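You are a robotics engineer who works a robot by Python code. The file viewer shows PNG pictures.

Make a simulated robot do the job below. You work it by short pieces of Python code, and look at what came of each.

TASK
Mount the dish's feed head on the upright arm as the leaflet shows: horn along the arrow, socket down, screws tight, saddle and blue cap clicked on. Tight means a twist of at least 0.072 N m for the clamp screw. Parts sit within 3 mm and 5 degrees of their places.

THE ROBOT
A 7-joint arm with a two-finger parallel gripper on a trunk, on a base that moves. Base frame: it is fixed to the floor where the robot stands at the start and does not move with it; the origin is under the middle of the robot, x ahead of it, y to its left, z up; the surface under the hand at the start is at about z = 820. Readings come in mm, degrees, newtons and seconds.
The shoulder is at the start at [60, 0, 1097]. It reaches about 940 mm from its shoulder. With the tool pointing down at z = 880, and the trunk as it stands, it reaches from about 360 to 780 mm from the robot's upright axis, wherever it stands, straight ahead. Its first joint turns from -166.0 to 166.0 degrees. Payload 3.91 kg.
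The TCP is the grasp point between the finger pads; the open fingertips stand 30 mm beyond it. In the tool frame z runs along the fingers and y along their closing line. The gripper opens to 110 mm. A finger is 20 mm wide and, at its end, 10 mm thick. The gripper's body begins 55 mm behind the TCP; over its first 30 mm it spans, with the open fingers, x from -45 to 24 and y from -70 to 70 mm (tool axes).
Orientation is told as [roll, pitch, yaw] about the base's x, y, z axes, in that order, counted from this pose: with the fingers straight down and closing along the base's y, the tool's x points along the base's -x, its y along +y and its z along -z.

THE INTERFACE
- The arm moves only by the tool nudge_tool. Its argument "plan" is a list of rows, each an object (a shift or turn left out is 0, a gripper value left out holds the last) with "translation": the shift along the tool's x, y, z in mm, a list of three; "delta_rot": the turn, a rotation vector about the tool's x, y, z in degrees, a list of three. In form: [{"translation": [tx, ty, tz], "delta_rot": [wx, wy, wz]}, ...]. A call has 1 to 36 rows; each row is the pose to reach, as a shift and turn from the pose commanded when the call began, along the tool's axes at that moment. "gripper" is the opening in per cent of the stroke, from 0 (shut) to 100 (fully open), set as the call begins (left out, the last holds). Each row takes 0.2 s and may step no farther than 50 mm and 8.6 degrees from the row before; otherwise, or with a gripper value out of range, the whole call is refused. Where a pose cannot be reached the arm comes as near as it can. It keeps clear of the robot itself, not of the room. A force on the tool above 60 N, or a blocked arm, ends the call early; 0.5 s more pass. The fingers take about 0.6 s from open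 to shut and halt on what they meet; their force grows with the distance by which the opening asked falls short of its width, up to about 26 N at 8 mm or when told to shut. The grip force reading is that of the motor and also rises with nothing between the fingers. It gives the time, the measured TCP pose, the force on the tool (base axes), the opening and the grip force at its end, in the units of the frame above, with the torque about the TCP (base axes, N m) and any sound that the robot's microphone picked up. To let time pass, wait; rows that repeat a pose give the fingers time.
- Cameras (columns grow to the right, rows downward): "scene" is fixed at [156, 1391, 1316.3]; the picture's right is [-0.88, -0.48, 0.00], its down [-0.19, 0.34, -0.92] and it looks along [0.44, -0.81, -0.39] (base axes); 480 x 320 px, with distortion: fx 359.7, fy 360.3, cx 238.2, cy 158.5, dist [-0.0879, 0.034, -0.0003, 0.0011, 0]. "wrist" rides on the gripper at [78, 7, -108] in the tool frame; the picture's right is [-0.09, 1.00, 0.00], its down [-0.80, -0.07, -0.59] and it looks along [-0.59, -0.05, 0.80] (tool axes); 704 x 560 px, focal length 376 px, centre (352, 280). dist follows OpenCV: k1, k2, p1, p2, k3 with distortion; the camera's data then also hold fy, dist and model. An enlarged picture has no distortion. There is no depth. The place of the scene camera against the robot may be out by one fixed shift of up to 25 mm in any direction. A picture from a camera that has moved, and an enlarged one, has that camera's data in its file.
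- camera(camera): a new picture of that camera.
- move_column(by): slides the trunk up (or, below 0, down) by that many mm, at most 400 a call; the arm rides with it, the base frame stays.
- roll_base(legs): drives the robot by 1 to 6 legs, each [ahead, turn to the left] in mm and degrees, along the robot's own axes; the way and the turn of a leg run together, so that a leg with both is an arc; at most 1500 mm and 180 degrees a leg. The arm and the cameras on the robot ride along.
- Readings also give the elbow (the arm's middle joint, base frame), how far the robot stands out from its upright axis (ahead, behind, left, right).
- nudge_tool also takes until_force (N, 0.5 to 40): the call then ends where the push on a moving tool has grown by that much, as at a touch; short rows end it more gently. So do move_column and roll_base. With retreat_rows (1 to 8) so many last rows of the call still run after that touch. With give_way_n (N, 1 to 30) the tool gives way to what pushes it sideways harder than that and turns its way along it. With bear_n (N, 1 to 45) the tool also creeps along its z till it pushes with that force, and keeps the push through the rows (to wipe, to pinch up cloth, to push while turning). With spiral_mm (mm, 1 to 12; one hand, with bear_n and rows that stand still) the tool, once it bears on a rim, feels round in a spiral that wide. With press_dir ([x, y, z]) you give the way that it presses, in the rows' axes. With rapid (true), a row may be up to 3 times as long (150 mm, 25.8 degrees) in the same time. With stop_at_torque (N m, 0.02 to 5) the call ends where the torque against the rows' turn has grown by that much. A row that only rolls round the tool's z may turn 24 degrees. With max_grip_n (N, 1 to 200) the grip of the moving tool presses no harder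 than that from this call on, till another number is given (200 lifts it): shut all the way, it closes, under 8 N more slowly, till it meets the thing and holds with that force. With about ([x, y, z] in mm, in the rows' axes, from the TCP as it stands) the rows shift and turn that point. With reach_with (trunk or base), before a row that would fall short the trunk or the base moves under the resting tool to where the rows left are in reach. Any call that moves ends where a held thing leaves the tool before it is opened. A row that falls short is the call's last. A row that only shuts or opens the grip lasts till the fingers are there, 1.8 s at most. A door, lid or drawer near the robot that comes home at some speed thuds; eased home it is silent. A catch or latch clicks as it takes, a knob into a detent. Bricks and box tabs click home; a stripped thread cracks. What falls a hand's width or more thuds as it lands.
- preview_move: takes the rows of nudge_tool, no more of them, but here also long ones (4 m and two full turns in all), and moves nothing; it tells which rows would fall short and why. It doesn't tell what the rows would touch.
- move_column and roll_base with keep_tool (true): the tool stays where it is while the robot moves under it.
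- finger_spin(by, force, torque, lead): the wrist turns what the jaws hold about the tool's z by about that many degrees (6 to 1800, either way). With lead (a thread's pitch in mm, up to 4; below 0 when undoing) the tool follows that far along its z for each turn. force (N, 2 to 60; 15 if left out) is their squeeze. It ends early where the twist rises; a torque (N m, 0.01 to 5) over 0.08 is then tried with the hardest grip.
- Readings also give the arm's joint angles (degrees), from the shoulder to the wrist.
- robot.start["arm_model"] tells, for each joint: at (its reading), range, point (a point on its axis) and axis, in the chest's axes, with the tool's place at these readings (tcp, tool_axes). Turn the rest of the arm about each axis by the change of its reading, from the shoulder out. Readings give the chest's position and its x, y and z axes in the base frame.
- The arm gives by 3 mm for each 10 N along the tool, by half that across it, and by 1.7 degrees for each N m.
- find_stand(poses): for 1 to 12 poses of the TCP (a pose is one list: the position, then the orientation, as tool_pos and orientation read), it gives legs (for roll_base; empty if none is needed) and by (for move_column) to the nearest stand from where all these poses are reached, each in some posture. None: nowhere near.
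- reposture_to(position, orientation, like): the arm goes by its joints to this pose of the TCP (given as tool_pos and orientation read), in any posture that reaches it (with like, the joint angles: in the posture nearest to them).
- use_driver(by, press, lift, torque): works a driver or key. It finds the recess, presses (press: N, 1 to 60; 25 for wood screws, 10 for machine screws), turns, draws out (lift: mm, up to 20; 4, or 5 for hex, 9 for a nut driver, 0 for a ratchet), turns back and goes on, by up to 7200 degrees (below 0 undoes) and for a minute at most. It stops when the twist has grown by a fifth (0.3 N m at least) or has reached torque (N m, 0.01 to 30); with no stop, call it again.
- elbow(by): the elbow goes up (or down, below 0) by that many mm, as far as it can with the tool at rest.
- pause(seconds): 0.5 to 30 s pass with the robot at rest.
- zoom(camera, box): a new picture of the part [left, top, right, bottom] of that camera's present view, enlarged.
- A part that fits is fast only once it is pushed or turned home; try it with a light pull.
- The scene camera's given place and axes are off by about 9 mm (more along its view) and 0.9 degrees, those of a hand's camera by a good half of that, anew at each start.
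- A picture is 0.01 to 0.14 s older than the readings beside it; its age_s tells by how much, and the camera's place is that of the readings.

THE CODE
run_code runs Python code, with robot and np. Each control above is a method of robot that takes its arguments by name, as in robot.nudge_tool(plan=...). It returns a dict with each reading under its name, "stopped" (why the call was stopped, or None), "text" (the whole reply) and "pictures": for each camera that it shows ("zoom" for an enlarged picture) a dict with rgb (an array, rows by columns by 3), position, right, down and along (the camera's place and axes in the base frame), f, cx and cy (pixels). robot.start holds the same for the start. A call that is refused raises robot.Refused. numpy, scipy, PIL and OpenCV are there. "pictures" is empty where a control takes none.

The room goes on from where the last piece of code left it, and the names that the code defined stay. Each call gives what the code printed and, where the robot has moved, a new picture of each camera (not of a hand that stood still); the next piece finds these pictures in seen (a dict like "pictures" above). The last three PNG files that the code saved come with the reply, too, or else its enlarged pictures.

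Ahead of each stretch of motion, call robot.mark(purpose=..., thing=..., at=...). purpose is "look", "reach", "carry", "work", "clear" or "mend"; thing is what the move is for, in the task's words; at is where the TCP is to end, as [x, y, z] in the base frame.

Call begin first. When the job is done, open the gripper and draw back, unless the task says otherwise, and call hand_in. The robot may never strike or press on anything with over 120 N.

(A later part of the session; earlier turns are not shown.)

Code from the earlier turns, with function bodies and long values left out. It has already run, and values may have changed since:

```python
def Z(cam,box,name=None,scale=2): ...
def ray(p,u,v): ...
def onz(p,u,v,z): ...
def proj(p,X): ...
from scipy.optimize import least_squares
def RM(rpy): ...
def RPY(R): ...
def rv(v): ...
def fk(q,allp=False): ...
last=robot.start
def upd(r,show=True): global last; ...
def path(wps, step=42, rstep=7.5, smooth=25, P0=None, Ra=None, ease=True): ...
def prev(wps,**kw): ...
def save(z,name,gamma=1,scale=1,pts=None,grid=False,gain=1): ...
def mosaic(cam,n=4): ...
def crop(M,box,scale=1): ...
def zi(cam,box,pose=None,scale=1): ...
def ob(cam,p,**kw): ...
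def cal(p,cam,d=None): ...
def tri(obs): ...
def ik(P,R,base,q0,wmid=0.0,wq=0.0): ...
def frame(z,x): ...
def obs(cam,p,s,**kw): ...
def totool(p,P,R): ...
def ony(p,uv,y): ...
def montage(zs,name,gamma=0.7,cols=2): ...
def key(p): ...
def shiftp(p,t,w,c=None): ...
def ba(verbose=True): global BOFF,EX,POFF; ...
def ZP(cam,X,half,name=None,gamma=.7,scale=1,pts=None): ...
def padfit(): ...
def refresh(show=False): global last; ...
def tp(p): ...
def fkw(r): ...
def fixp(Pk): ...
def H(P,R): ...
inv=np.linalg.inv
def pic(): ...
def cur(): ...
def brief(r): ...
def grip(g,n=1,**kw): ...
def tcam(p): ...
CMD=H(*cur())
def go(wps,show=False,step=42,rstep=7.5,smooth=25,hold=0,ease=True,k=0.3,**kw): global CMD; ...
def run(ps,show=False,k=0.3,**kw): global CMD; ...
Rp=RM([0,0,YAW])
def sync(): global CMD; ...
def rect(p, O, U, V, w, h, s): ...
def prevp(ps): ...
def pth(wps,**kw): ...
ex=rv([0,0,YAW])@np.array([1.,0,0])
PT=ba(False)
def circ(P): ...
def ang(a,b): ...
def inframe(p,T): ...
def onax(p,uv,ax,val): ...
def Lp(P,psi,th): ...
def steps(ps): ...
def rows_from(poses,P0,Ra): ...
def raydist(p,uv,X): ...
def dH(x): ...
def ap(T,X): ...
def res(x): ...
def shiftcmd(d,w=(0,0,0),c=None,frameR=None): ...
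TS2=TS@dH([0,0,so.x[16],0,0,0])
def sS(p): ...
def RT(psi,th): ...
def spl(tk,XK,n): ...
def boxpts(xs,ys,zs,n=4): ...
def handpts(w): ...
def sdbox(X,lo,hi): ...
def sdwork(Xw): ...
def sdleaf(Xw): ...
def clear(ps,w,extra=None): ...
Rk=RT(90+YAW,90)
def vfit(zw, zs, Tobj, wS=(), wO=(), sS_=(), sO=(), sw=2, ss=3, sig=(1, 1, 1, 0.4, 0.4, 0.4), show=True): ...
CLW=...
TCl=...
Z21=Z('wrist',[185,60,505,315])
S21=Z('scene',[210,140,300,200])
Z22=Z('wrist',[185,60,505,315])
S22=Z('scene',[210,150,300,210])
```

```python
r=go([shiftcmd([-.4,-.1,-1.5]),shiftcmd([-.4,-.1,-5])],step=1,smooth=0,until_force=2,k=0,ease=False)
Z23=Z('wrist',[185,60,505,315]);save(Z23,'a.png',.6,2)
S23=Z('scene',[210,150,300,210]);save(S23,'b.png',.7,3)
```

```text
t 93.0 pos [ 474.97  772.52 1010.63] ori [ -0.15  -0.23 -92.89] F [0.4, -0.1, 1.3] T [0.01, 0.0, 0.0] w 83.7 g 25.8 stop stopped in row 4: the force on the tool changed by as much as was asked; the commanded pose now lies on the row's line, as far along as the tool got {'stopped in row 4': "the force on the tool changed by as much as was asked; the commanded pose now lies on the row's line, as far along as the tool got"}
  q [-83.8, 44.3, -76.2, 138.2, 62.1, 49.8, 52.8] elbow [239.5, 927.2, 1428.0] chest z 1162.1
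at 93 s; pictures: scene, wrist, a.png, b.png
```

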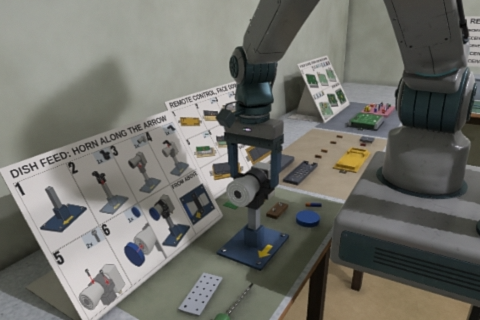

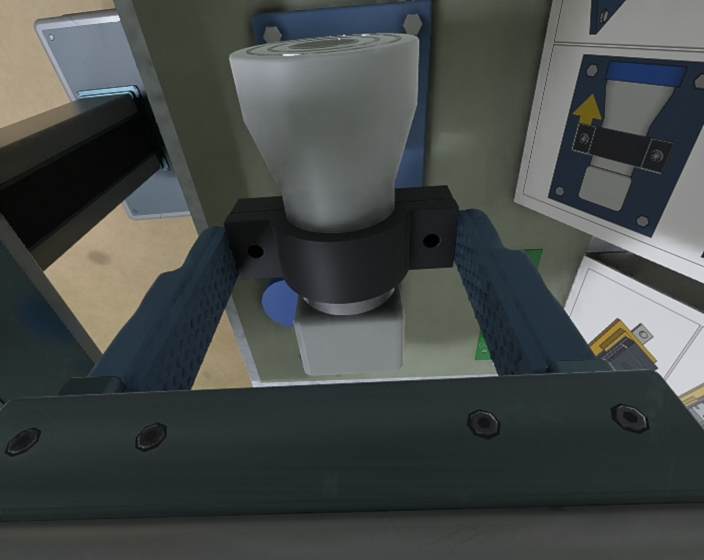

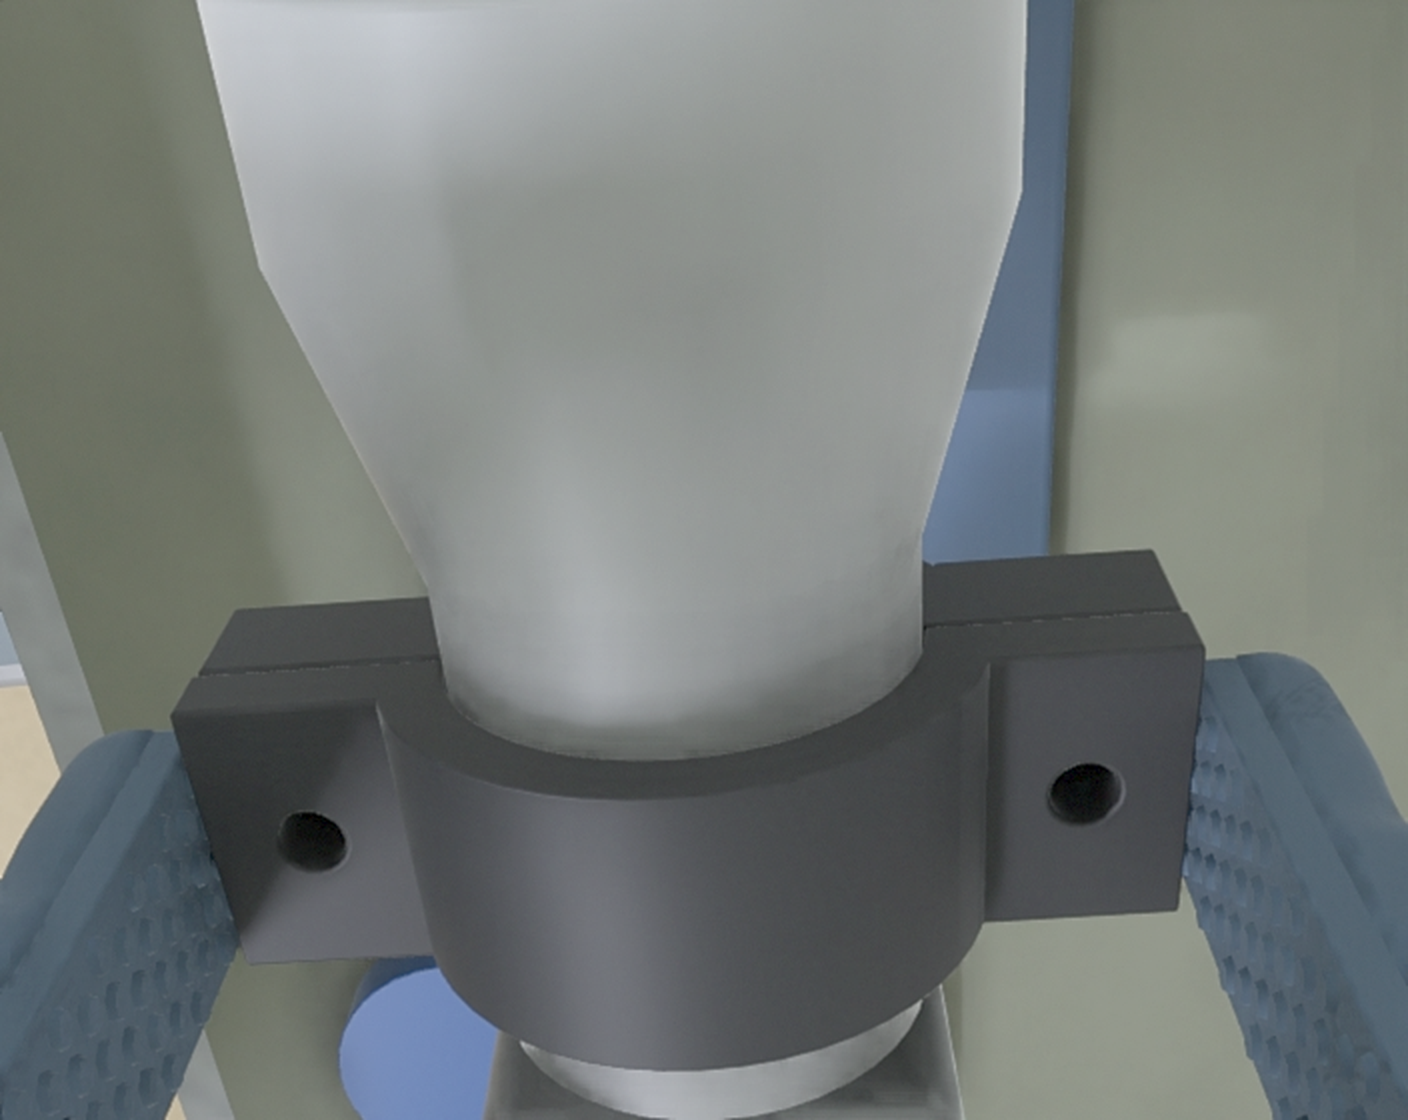

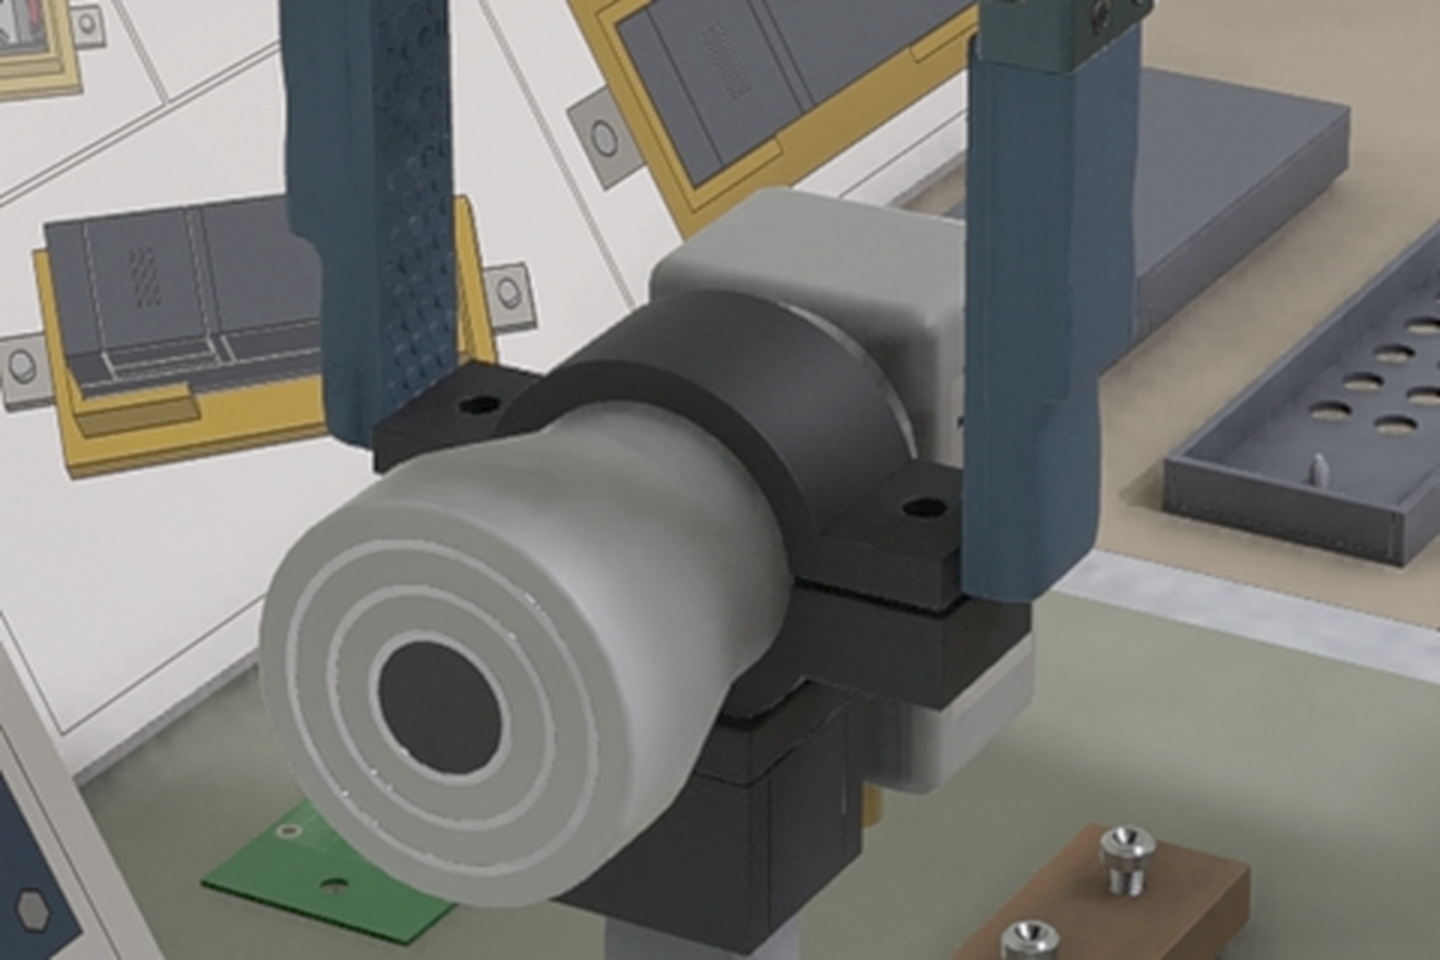

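```python
T,TCl2,W=vfit(Z23,S23,TCl,[((-42,13,0),(199,672)),((42,13,0),(1183,611)),((-42,13,-14),(236,610)),((42,13,-14),(1153,549))],CLW,
 [((-42,13,0),(943,619))],[((-33,0,0),(925,507)),((33,0,0),(480,404)),((-42,13,0),(941,561)),((42,13,0),(373,427))],sig=(.3,.3,.3,.2,.2,.2))
CMD=TS2@T;CMD[2,3]-=1.5
robot.mark(purpose='clear',thing='clamp',at=[474,772,1011])
grip(87)
S24=Z('scene',[210,150,300,210]);save(S24,'c.png',.7,2)
robot.mark(purpose='reach',thing='screw',at=[489,631,864])
P=CMD[:3,3].copy()
ps=pth([(P+[0,0,75],Rk),([490,670,1085],RT(140,90)),([489,631,1010],RT(172,90)),([489,630.6,892],Rp)],smooth=22,step=36,rstep=7.8)
a=clear(ps,96)
r=run(ps[:4],k=0)
r=run(ps[4:]+[ps[-1]],k=0.15,gripper=22)
Z24=ZP('wrist',PT['sc1'],100,'a.png',.7,2,[PT['sc1'],PT['sc2']])
S24=Z('scene',[235,175,325,235]);save(S24,'b.png',.7,3)
```

```text
cost 12.6 dx [ 0.58 -1.03 -0.74  0.    0.15  0.06 -0.01 -0.04 -0.02  0.06  0.06 -0.04  0.16  0.32 -0.32] 
thing in saddle frame [0.03 0.8  8.05] [0.15 0.38 0.04] tool [ 0.08 -0.14 32.7 ] cmd [ 1.11 -0.71 31.96]
t 93.6 pos [ 473.37  772.54 1011.19] ori [ -0.16  -0.27 -92.87] F [-0.4, -0.4, 0.3] T [0.04, 0.0, 0.03] w 95.6 g 0.0 stop None {'mean force': [-0.11, 0.01, 0.35]}
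clearance work/leaflet/table [ 15.13 100.59  42.  ] [12 17 17]
t 94.9 pos [ 475.95  754.35 1085.85] ori [  0.08   0.1  -83.24] F [-0.5, -0.7, 0.4] T [0.01, 0.0, 0.0] w 95.6 g 0.1 stop None {}
  q [-91.6, 37.0, -90.6, 135.4, 46.9, 55.5, 51.0] elbow [206.0, 892.4, 1465.0] chest z 1162.1
t 98.2 pos [490.21 631.14 891.97] ori [-0.11 -0.04 -3.5 ] F [0.4, -0.1, -0.4] T [0.01, 0.0, -0.02] w 24.0 g 0.1 stop None {}
  q [-14.2, 39.2, -19.8, 138.2, 71.0, 12.9, -70.4] elbow [430.5, 708.8, 1436.9] chest z 1162.9
at 98 s; pictures: scene, wrist, c.png, a.png, b.png
```

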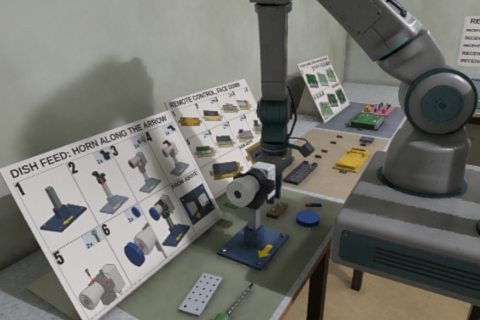

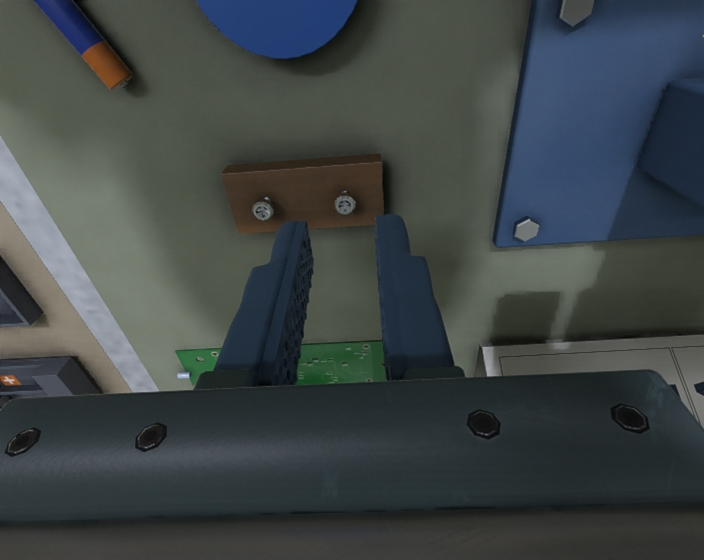

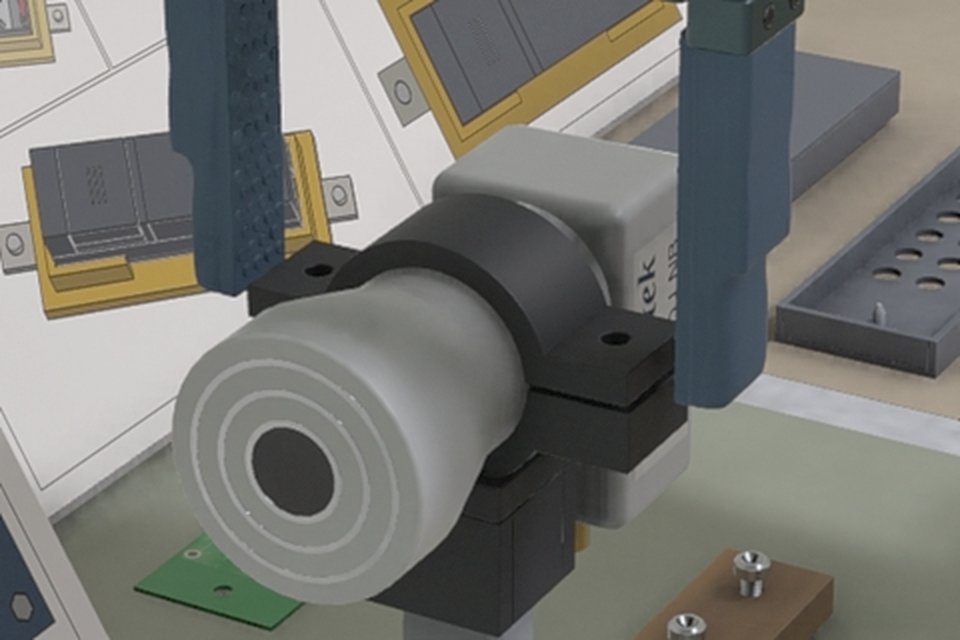

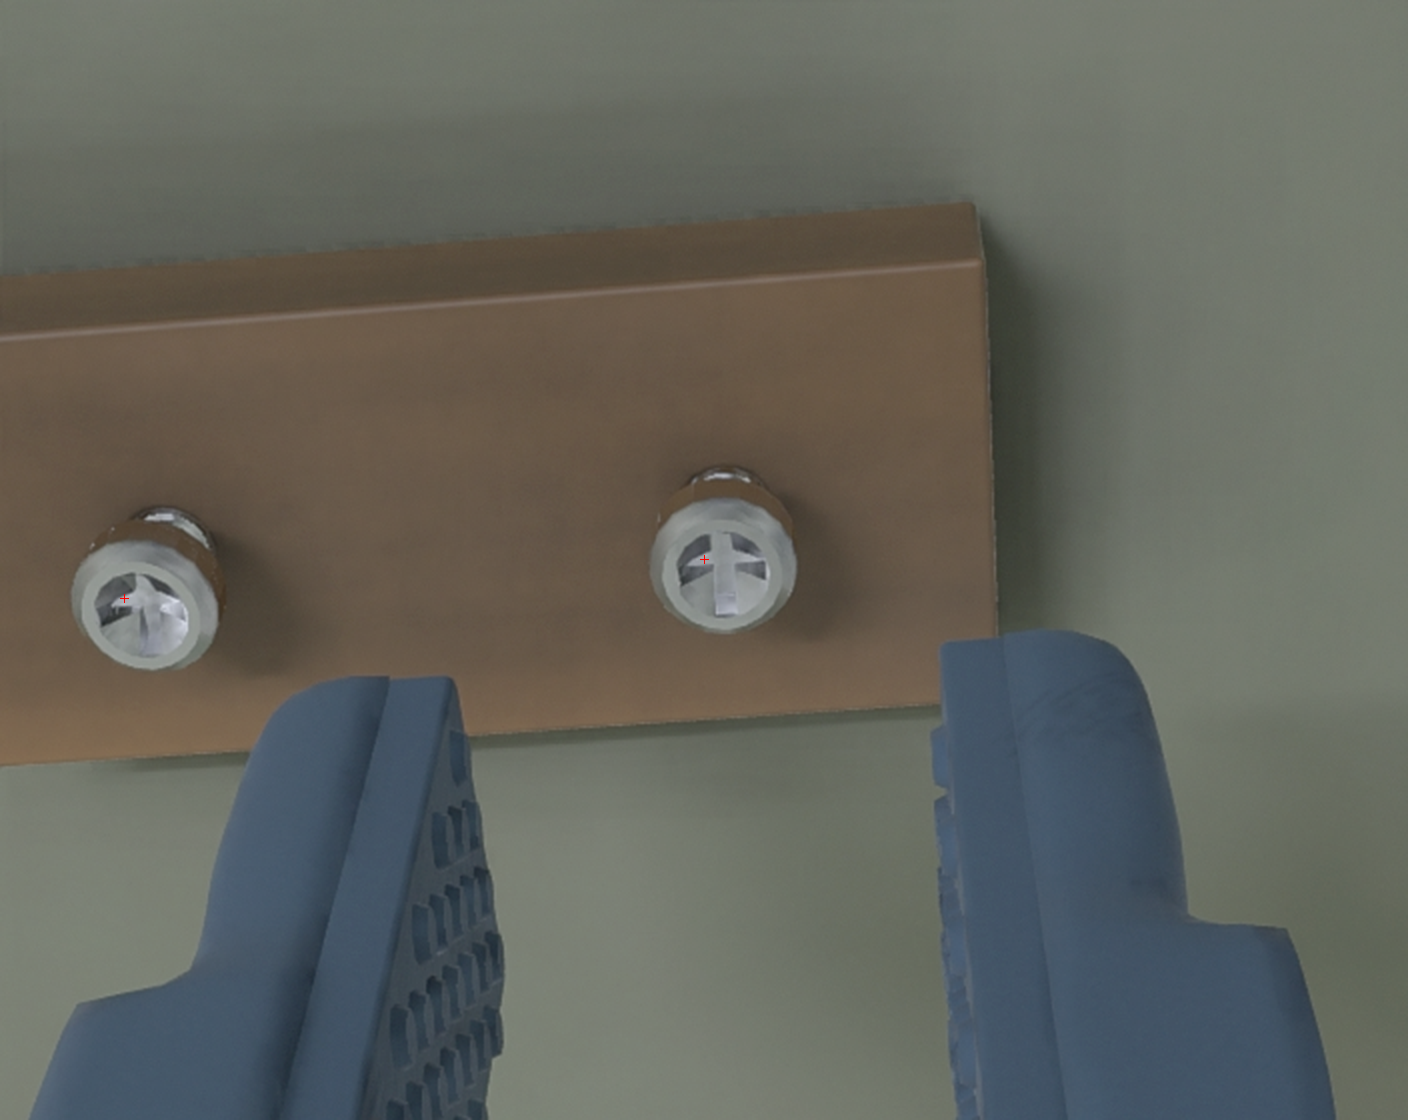

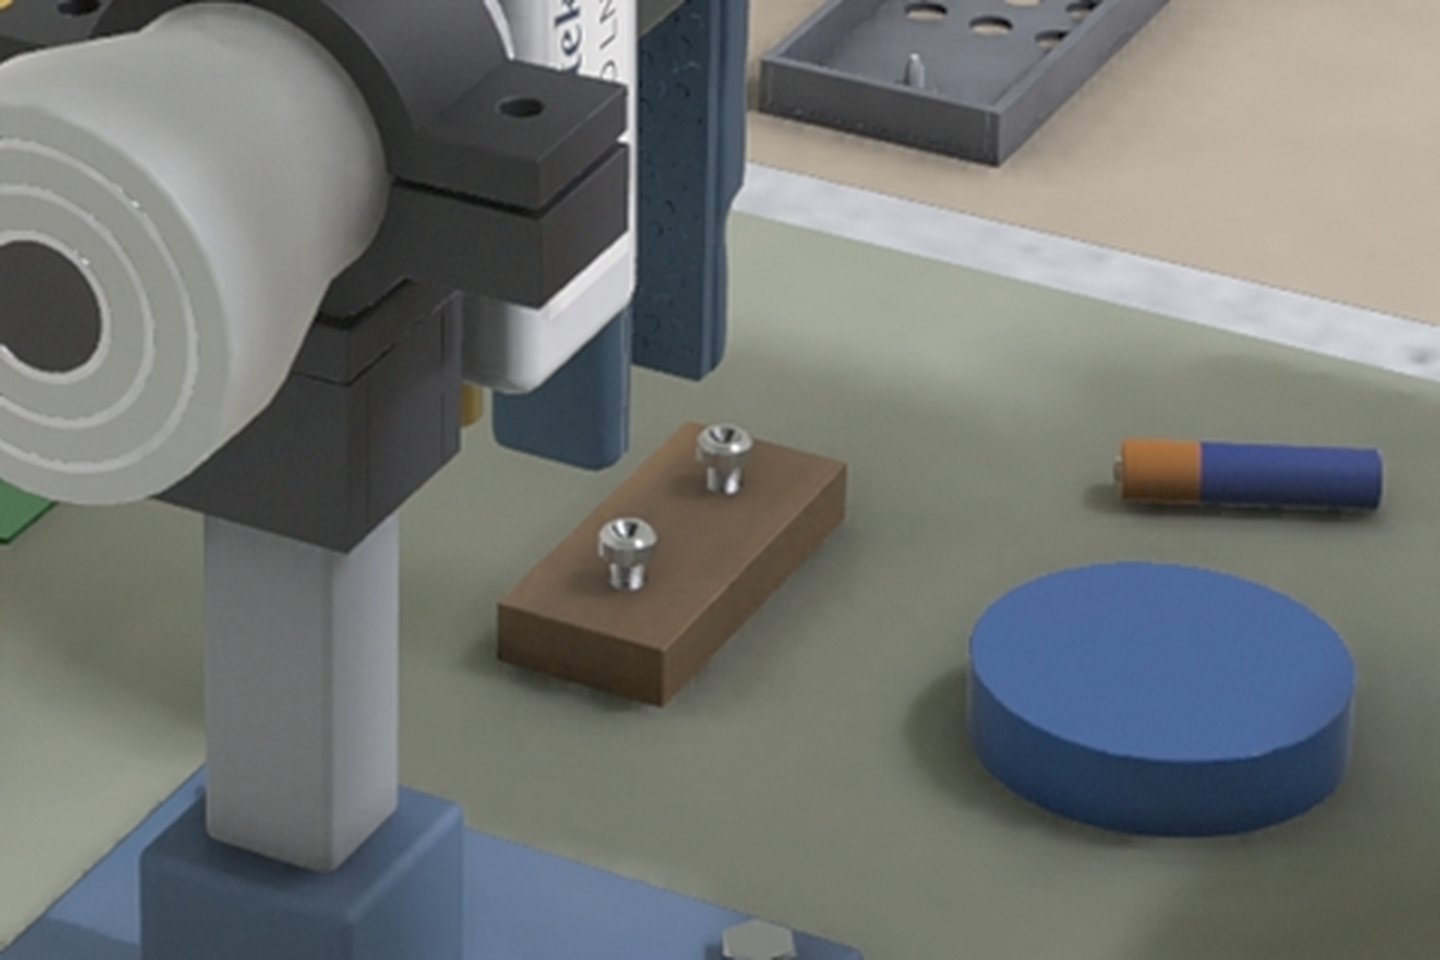

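```python
def wfit(zw,zs,wW,sT,sw=2,ss=3):
    T0=H(*tp(zw));tw=tcam(zw);cs=cal(zs,'s')
    def res(x):
        T=T0@dH(x[:6]);r=[]
        for X,uv in wW:r+=list(raydist(tw,np.array(uv)/sw,ap(inv(T),X))/.25)
        for X,uv in sT:r+=list(raydist(cs,np.array(uv)/ss,ap(T,X))/.4)
        return np.r_[r,x[:6]/np.array([1.3,1.3,1.3,.15,.15,.15])]
    s=least_squares(res,np.zeros(6));T=T0@dH(s.x);print('cost',round(s.cost,1),'true',T[:3,3],RPY(T[:3,:3]),'cmd',CMD[:3,3]);return T
print(proj(cal(S24,'s'),PT['sc1'])*3,(627,528))
T=wfit(Z24,S24,[(PT['sc1'],(724,573)),(PT['sc2'],(141,613))],[((9.8,-12.8,30),(703,381)),((9.8,12.8,30),(629,456))])
tgt=PT['sc1']+ex*3+[0,0,24.2];d=tgt-T[:3,3];print(d)
r=go([(CMD[:3,3]+d*[.7,.7,1],CMD[:3,:3].copy())],step=7,until_force=3,hold=1,k=0)
Z25=Z('wrist',[260,170,420,297]);save(Z25,'a.png',.7,2)
S25=Z('scene',[235,175,325,235]);save(S25,'b.png',.7,3)
```

```text
[627.25 532.62] (627, 528)
cost 3.4 true [489.21 630.21 891.7 ] [-0.14 -0.05 -3.49] cmd [489.18 630.68 892.  ]
[ -0.66   0.33 -28.34]
t 99.9 pos [489.09 630.3  865.19] ori [-0.14  0.02 -3.5 ] F [-0.6, -1.4, -0.1] T [-0.01, 0.04, 0.02] w 24.0 g 0.1 stop None {}
  q [-2.2, 42.5, -6.5, 137.1, 83.0, 4.3, -84.2] elbow [449.9, 659.7, 1415.8] chest z 1162.9
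at 100 s; pictures: scene, wrist, a.png, b.png
```

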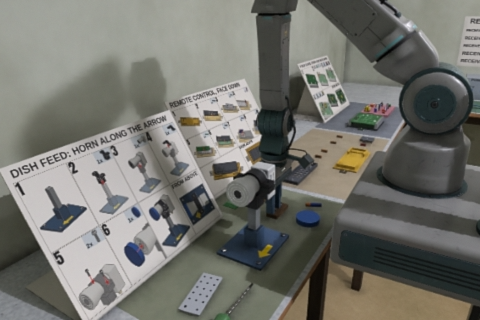

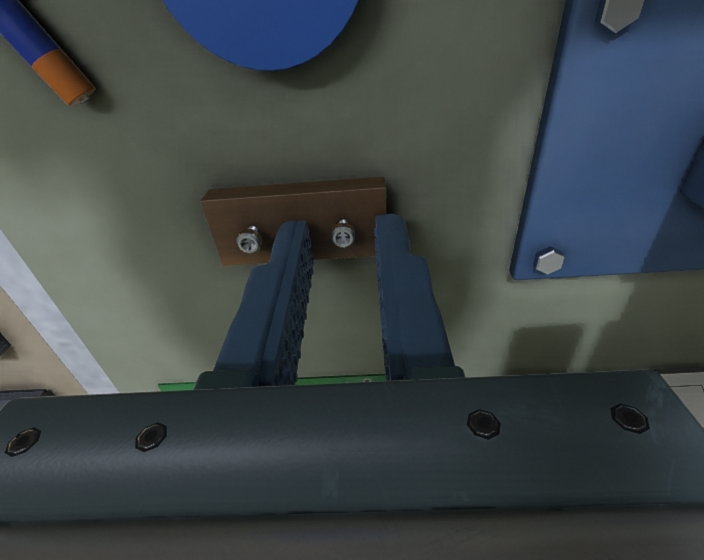

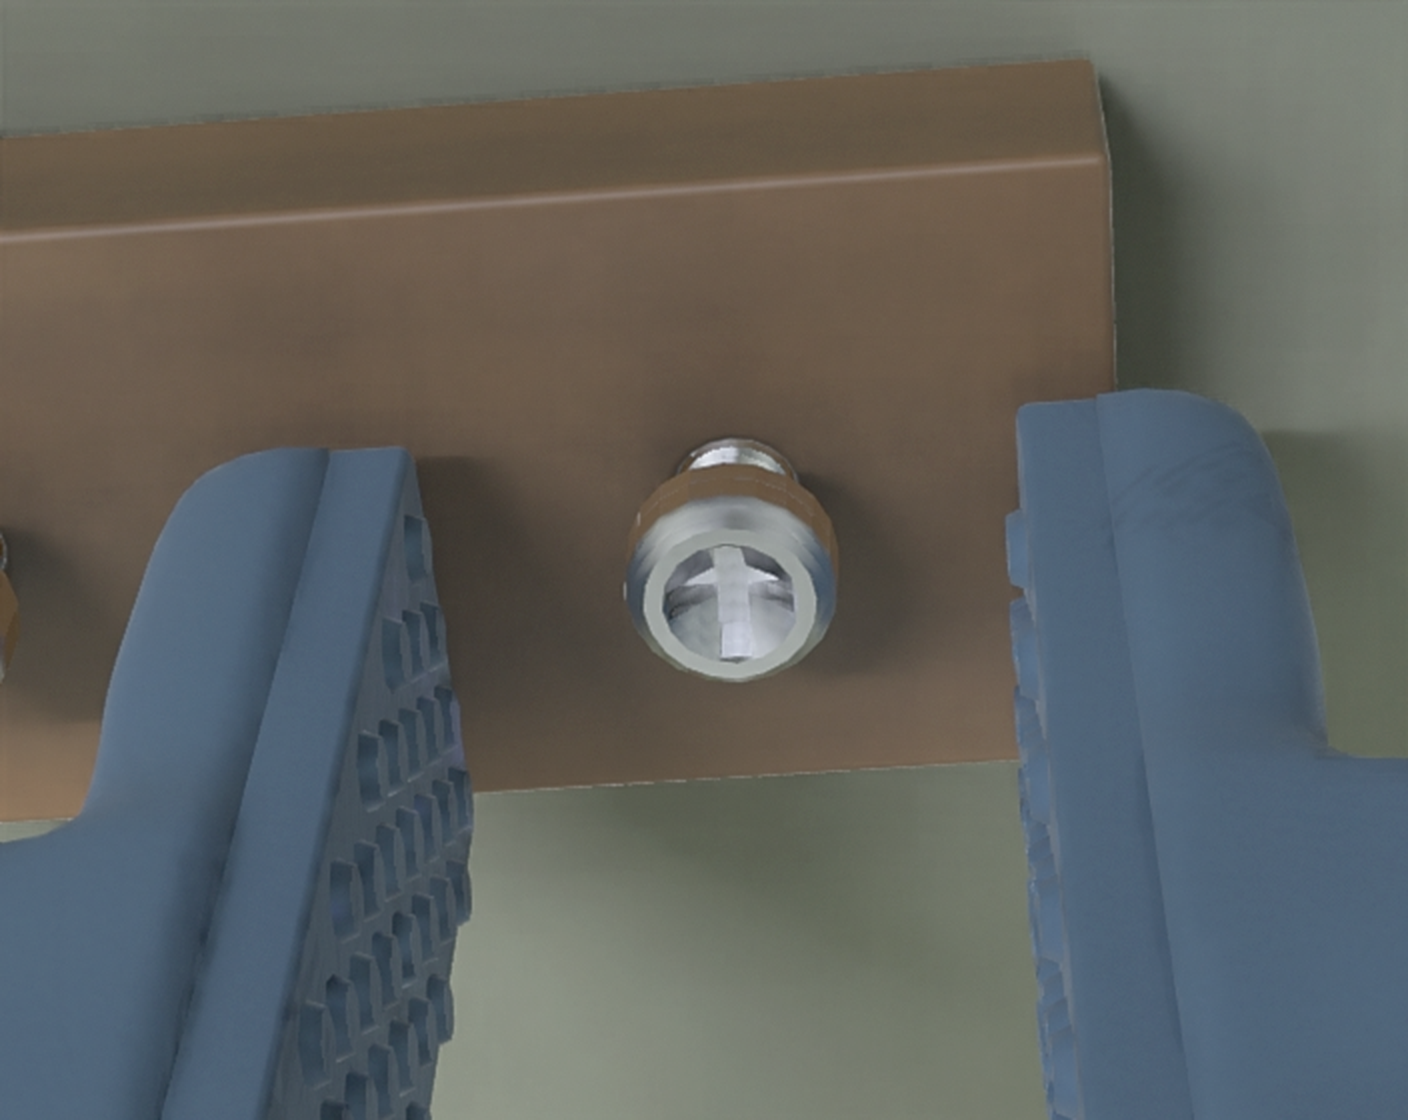

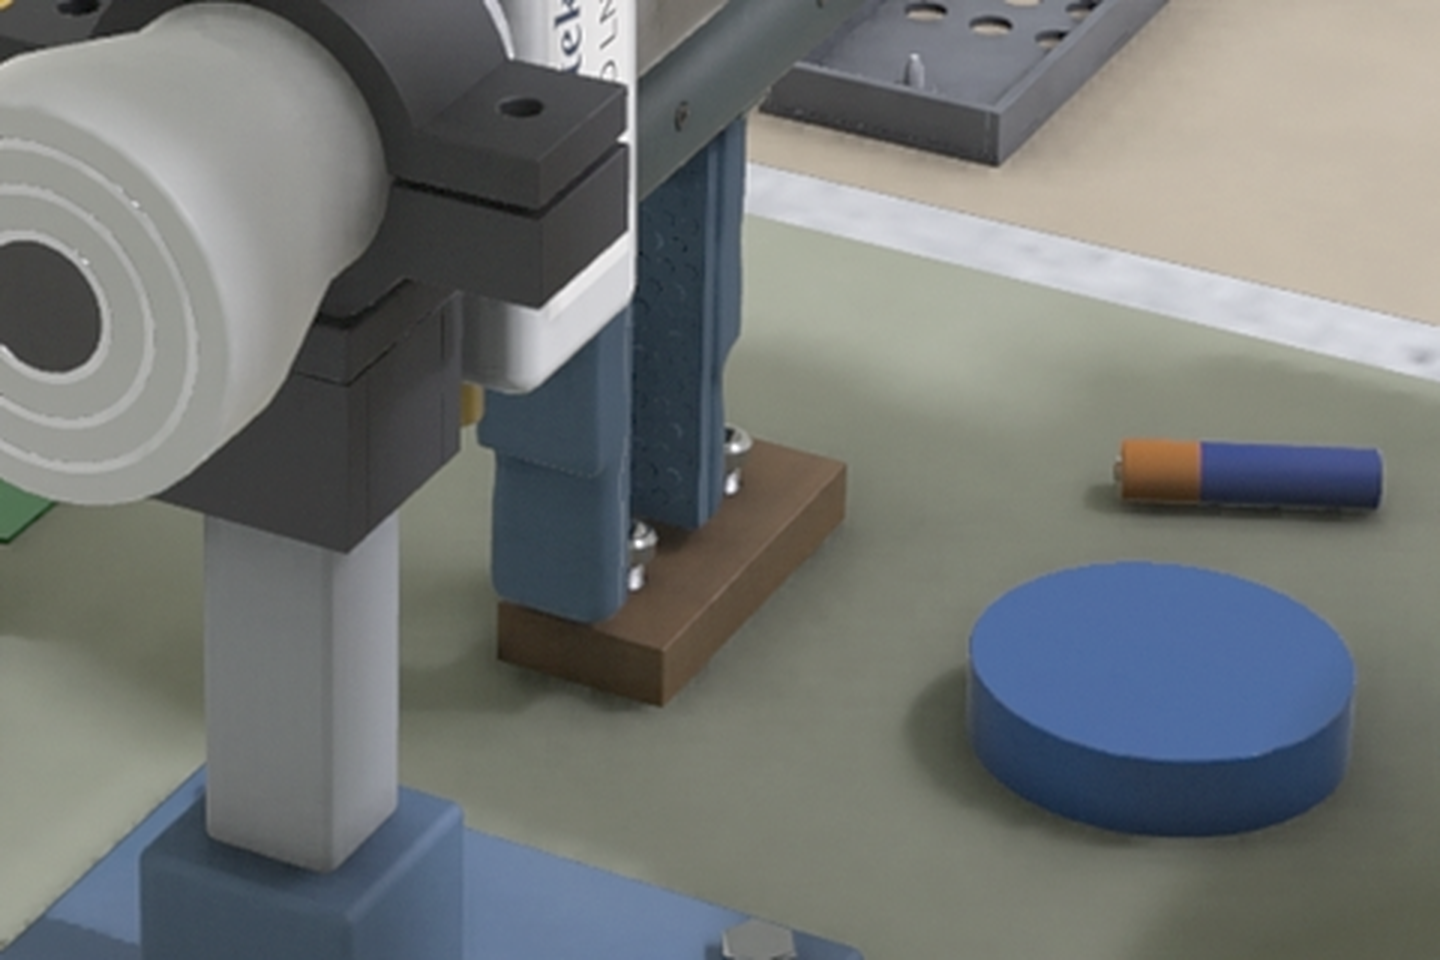

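```python
T=wfit(Z25,S25,[(PT['sc1'],(730,604))],[((9.8,-12.8,30),(701,530)),((9.8,12.8,30),(627,607))])
hd=ap(inv(T),PT['sc1']);print('head top in tool',hd)
if hd[2]<25.8 and abs(hd[1])<.8:
    r=grip(0,max_grip_n=14)
    Z26=Z('wrist',[260,170,420,297]);save(Z26,'a.png',.7,2)
    S26=Z('scene',[235,175,325,235]);save(S26,'b.png',.7,3)
```

```text
cost 3.3 true [489.06 630.21 864.56] [-0.17  0.02 -3.5 ] cmd [488.72 630.91 863.66]
head top in tool [ 3.52  0.36 25.4 ]
t 101.1 pos [488.35 630.29 864.  ] ori [-0.18 -0.06 -3.43] F [0.3, -0.4, 2.0] T [-0.02, -0.01, 0.03] w 7.8 g 16.8 stop None {'mean force': [-0.24, 0.04, 0.11]}
at 101 s; pictures: scene, wrist, a.png, b.png
```

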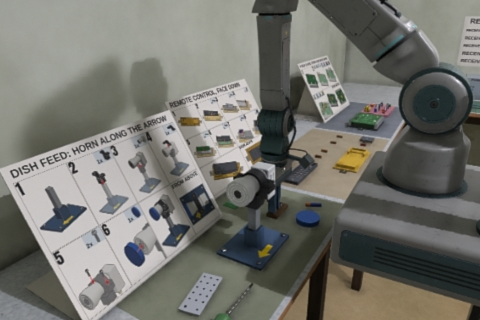

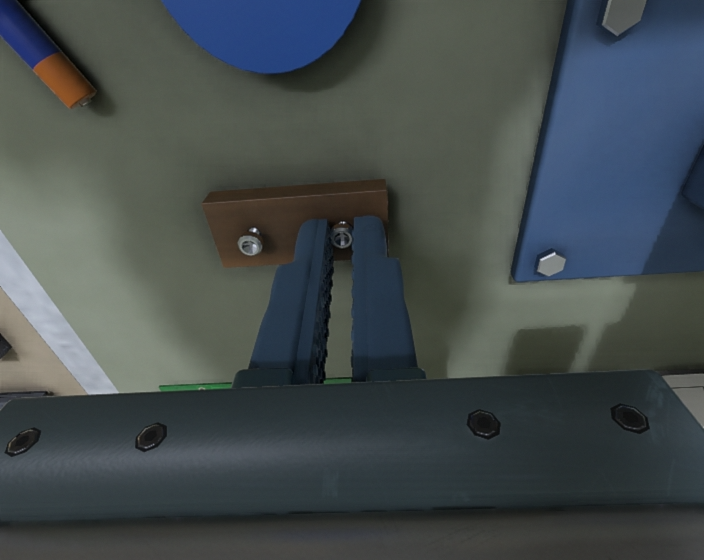

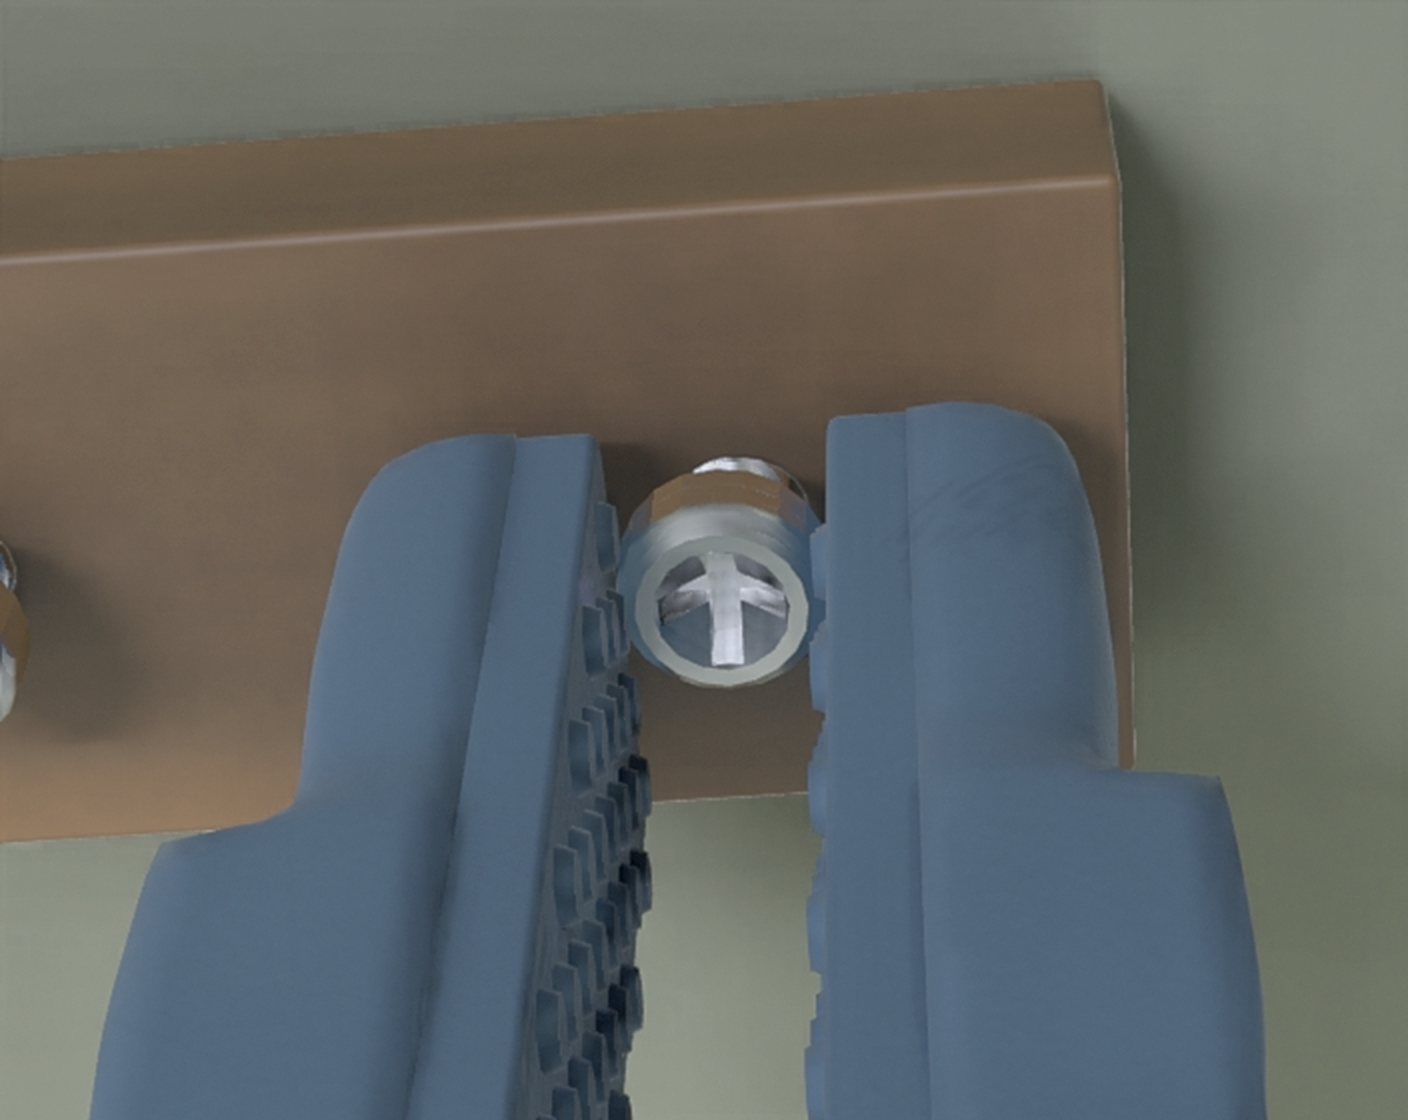

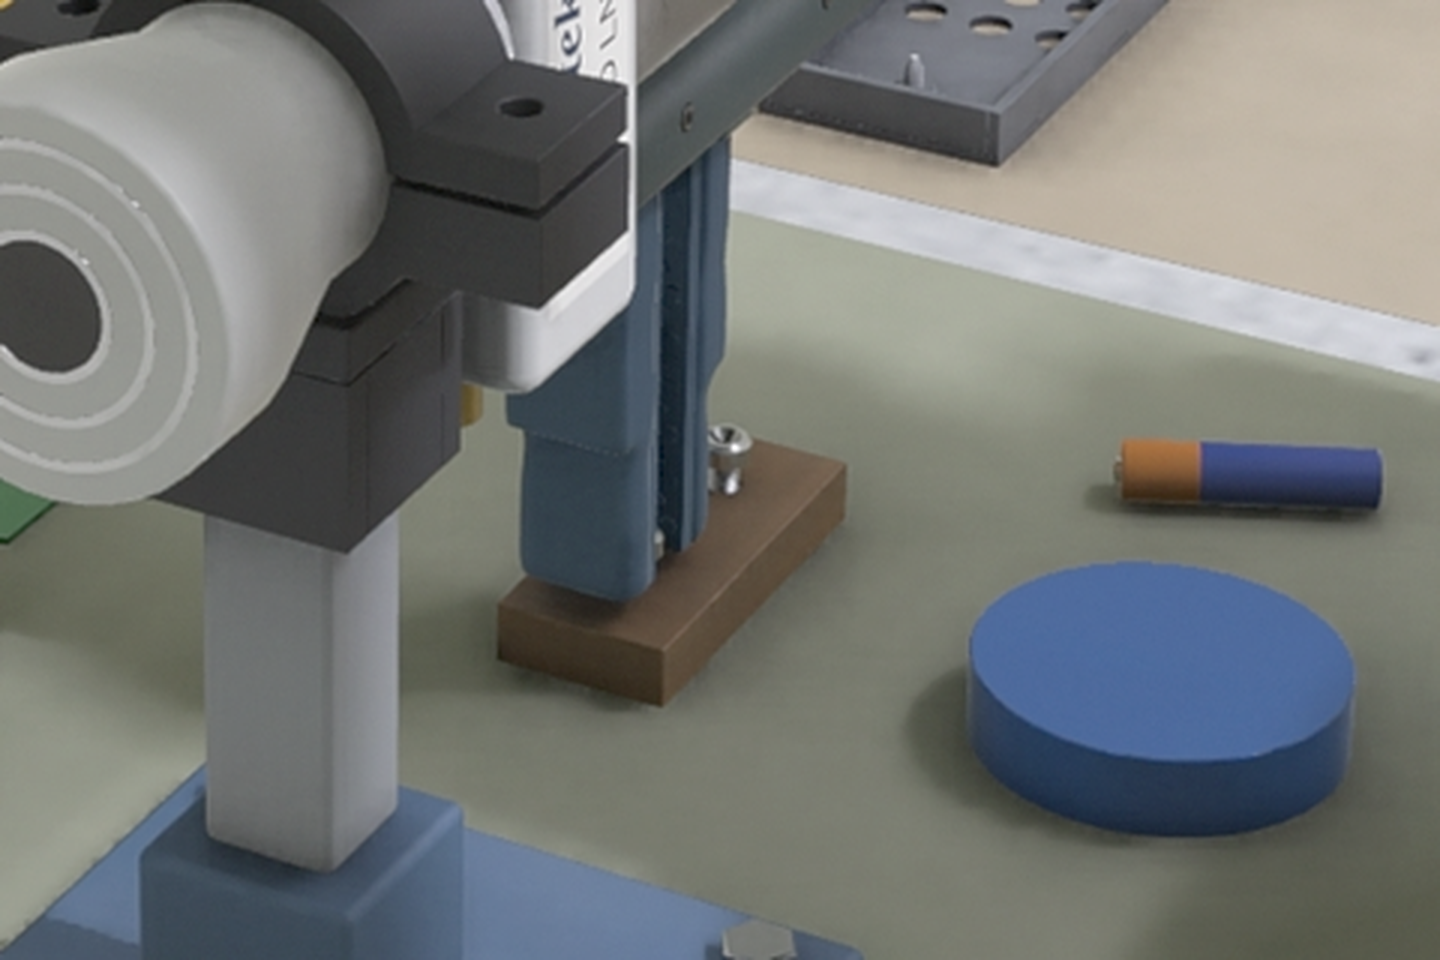

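```python
def SP(x,y,z): return ap(TS2,[x,y,z])
robot.mark(purpose='carry',thing='screw',at=[float(v) for v in SP(36,0,45).round()])
P=CMD[:3,3].copy();Rm=CMD[:3,:3].copy()
ps=[(P+[0,0,z],Rm) for z in(3,8,15,30)]
ps+=path([([500,636,1065],Rp),(SP(37,-25,92),Rp),(SP(36.2,0.3,66),Rp)],P0=ps[-1][0],Ra=Rm,smooth=25,step=36)
a=clear(ps,8,np.array([[3,0,46.]]))
r=run(ps+[ps[-1]]*2,k=0)
Z27=Z('wrist',[260,110,420,237]);save(Z27,'a.png',.6,2)
S27=Z('scene',[210,150,300,210]);save(S27,'b.png',.7,3)
```

```text
clearance work/leaflet/table [ 11.82 111.13   0.66] [13  0  0]
t 104.5 pos [ 509.71  771.1  1049.29] ori [-0.17 -0.05 -3.52] F [-0.2, 0.1, -0.2] T [0.03, 0.03, -0.03] w 8.4 g 16.6 stop None {'mean force': [-0.09, 0.24, -0.82]}
  q [-69.2, 24.3, -57.8, 131.0, 32.3, 40.1, -10.5] elbow [263.7, 813.2, 1497.1] chest z 1162.4
at 104 s; pictures: scene, wrist, a.png, b.png
```

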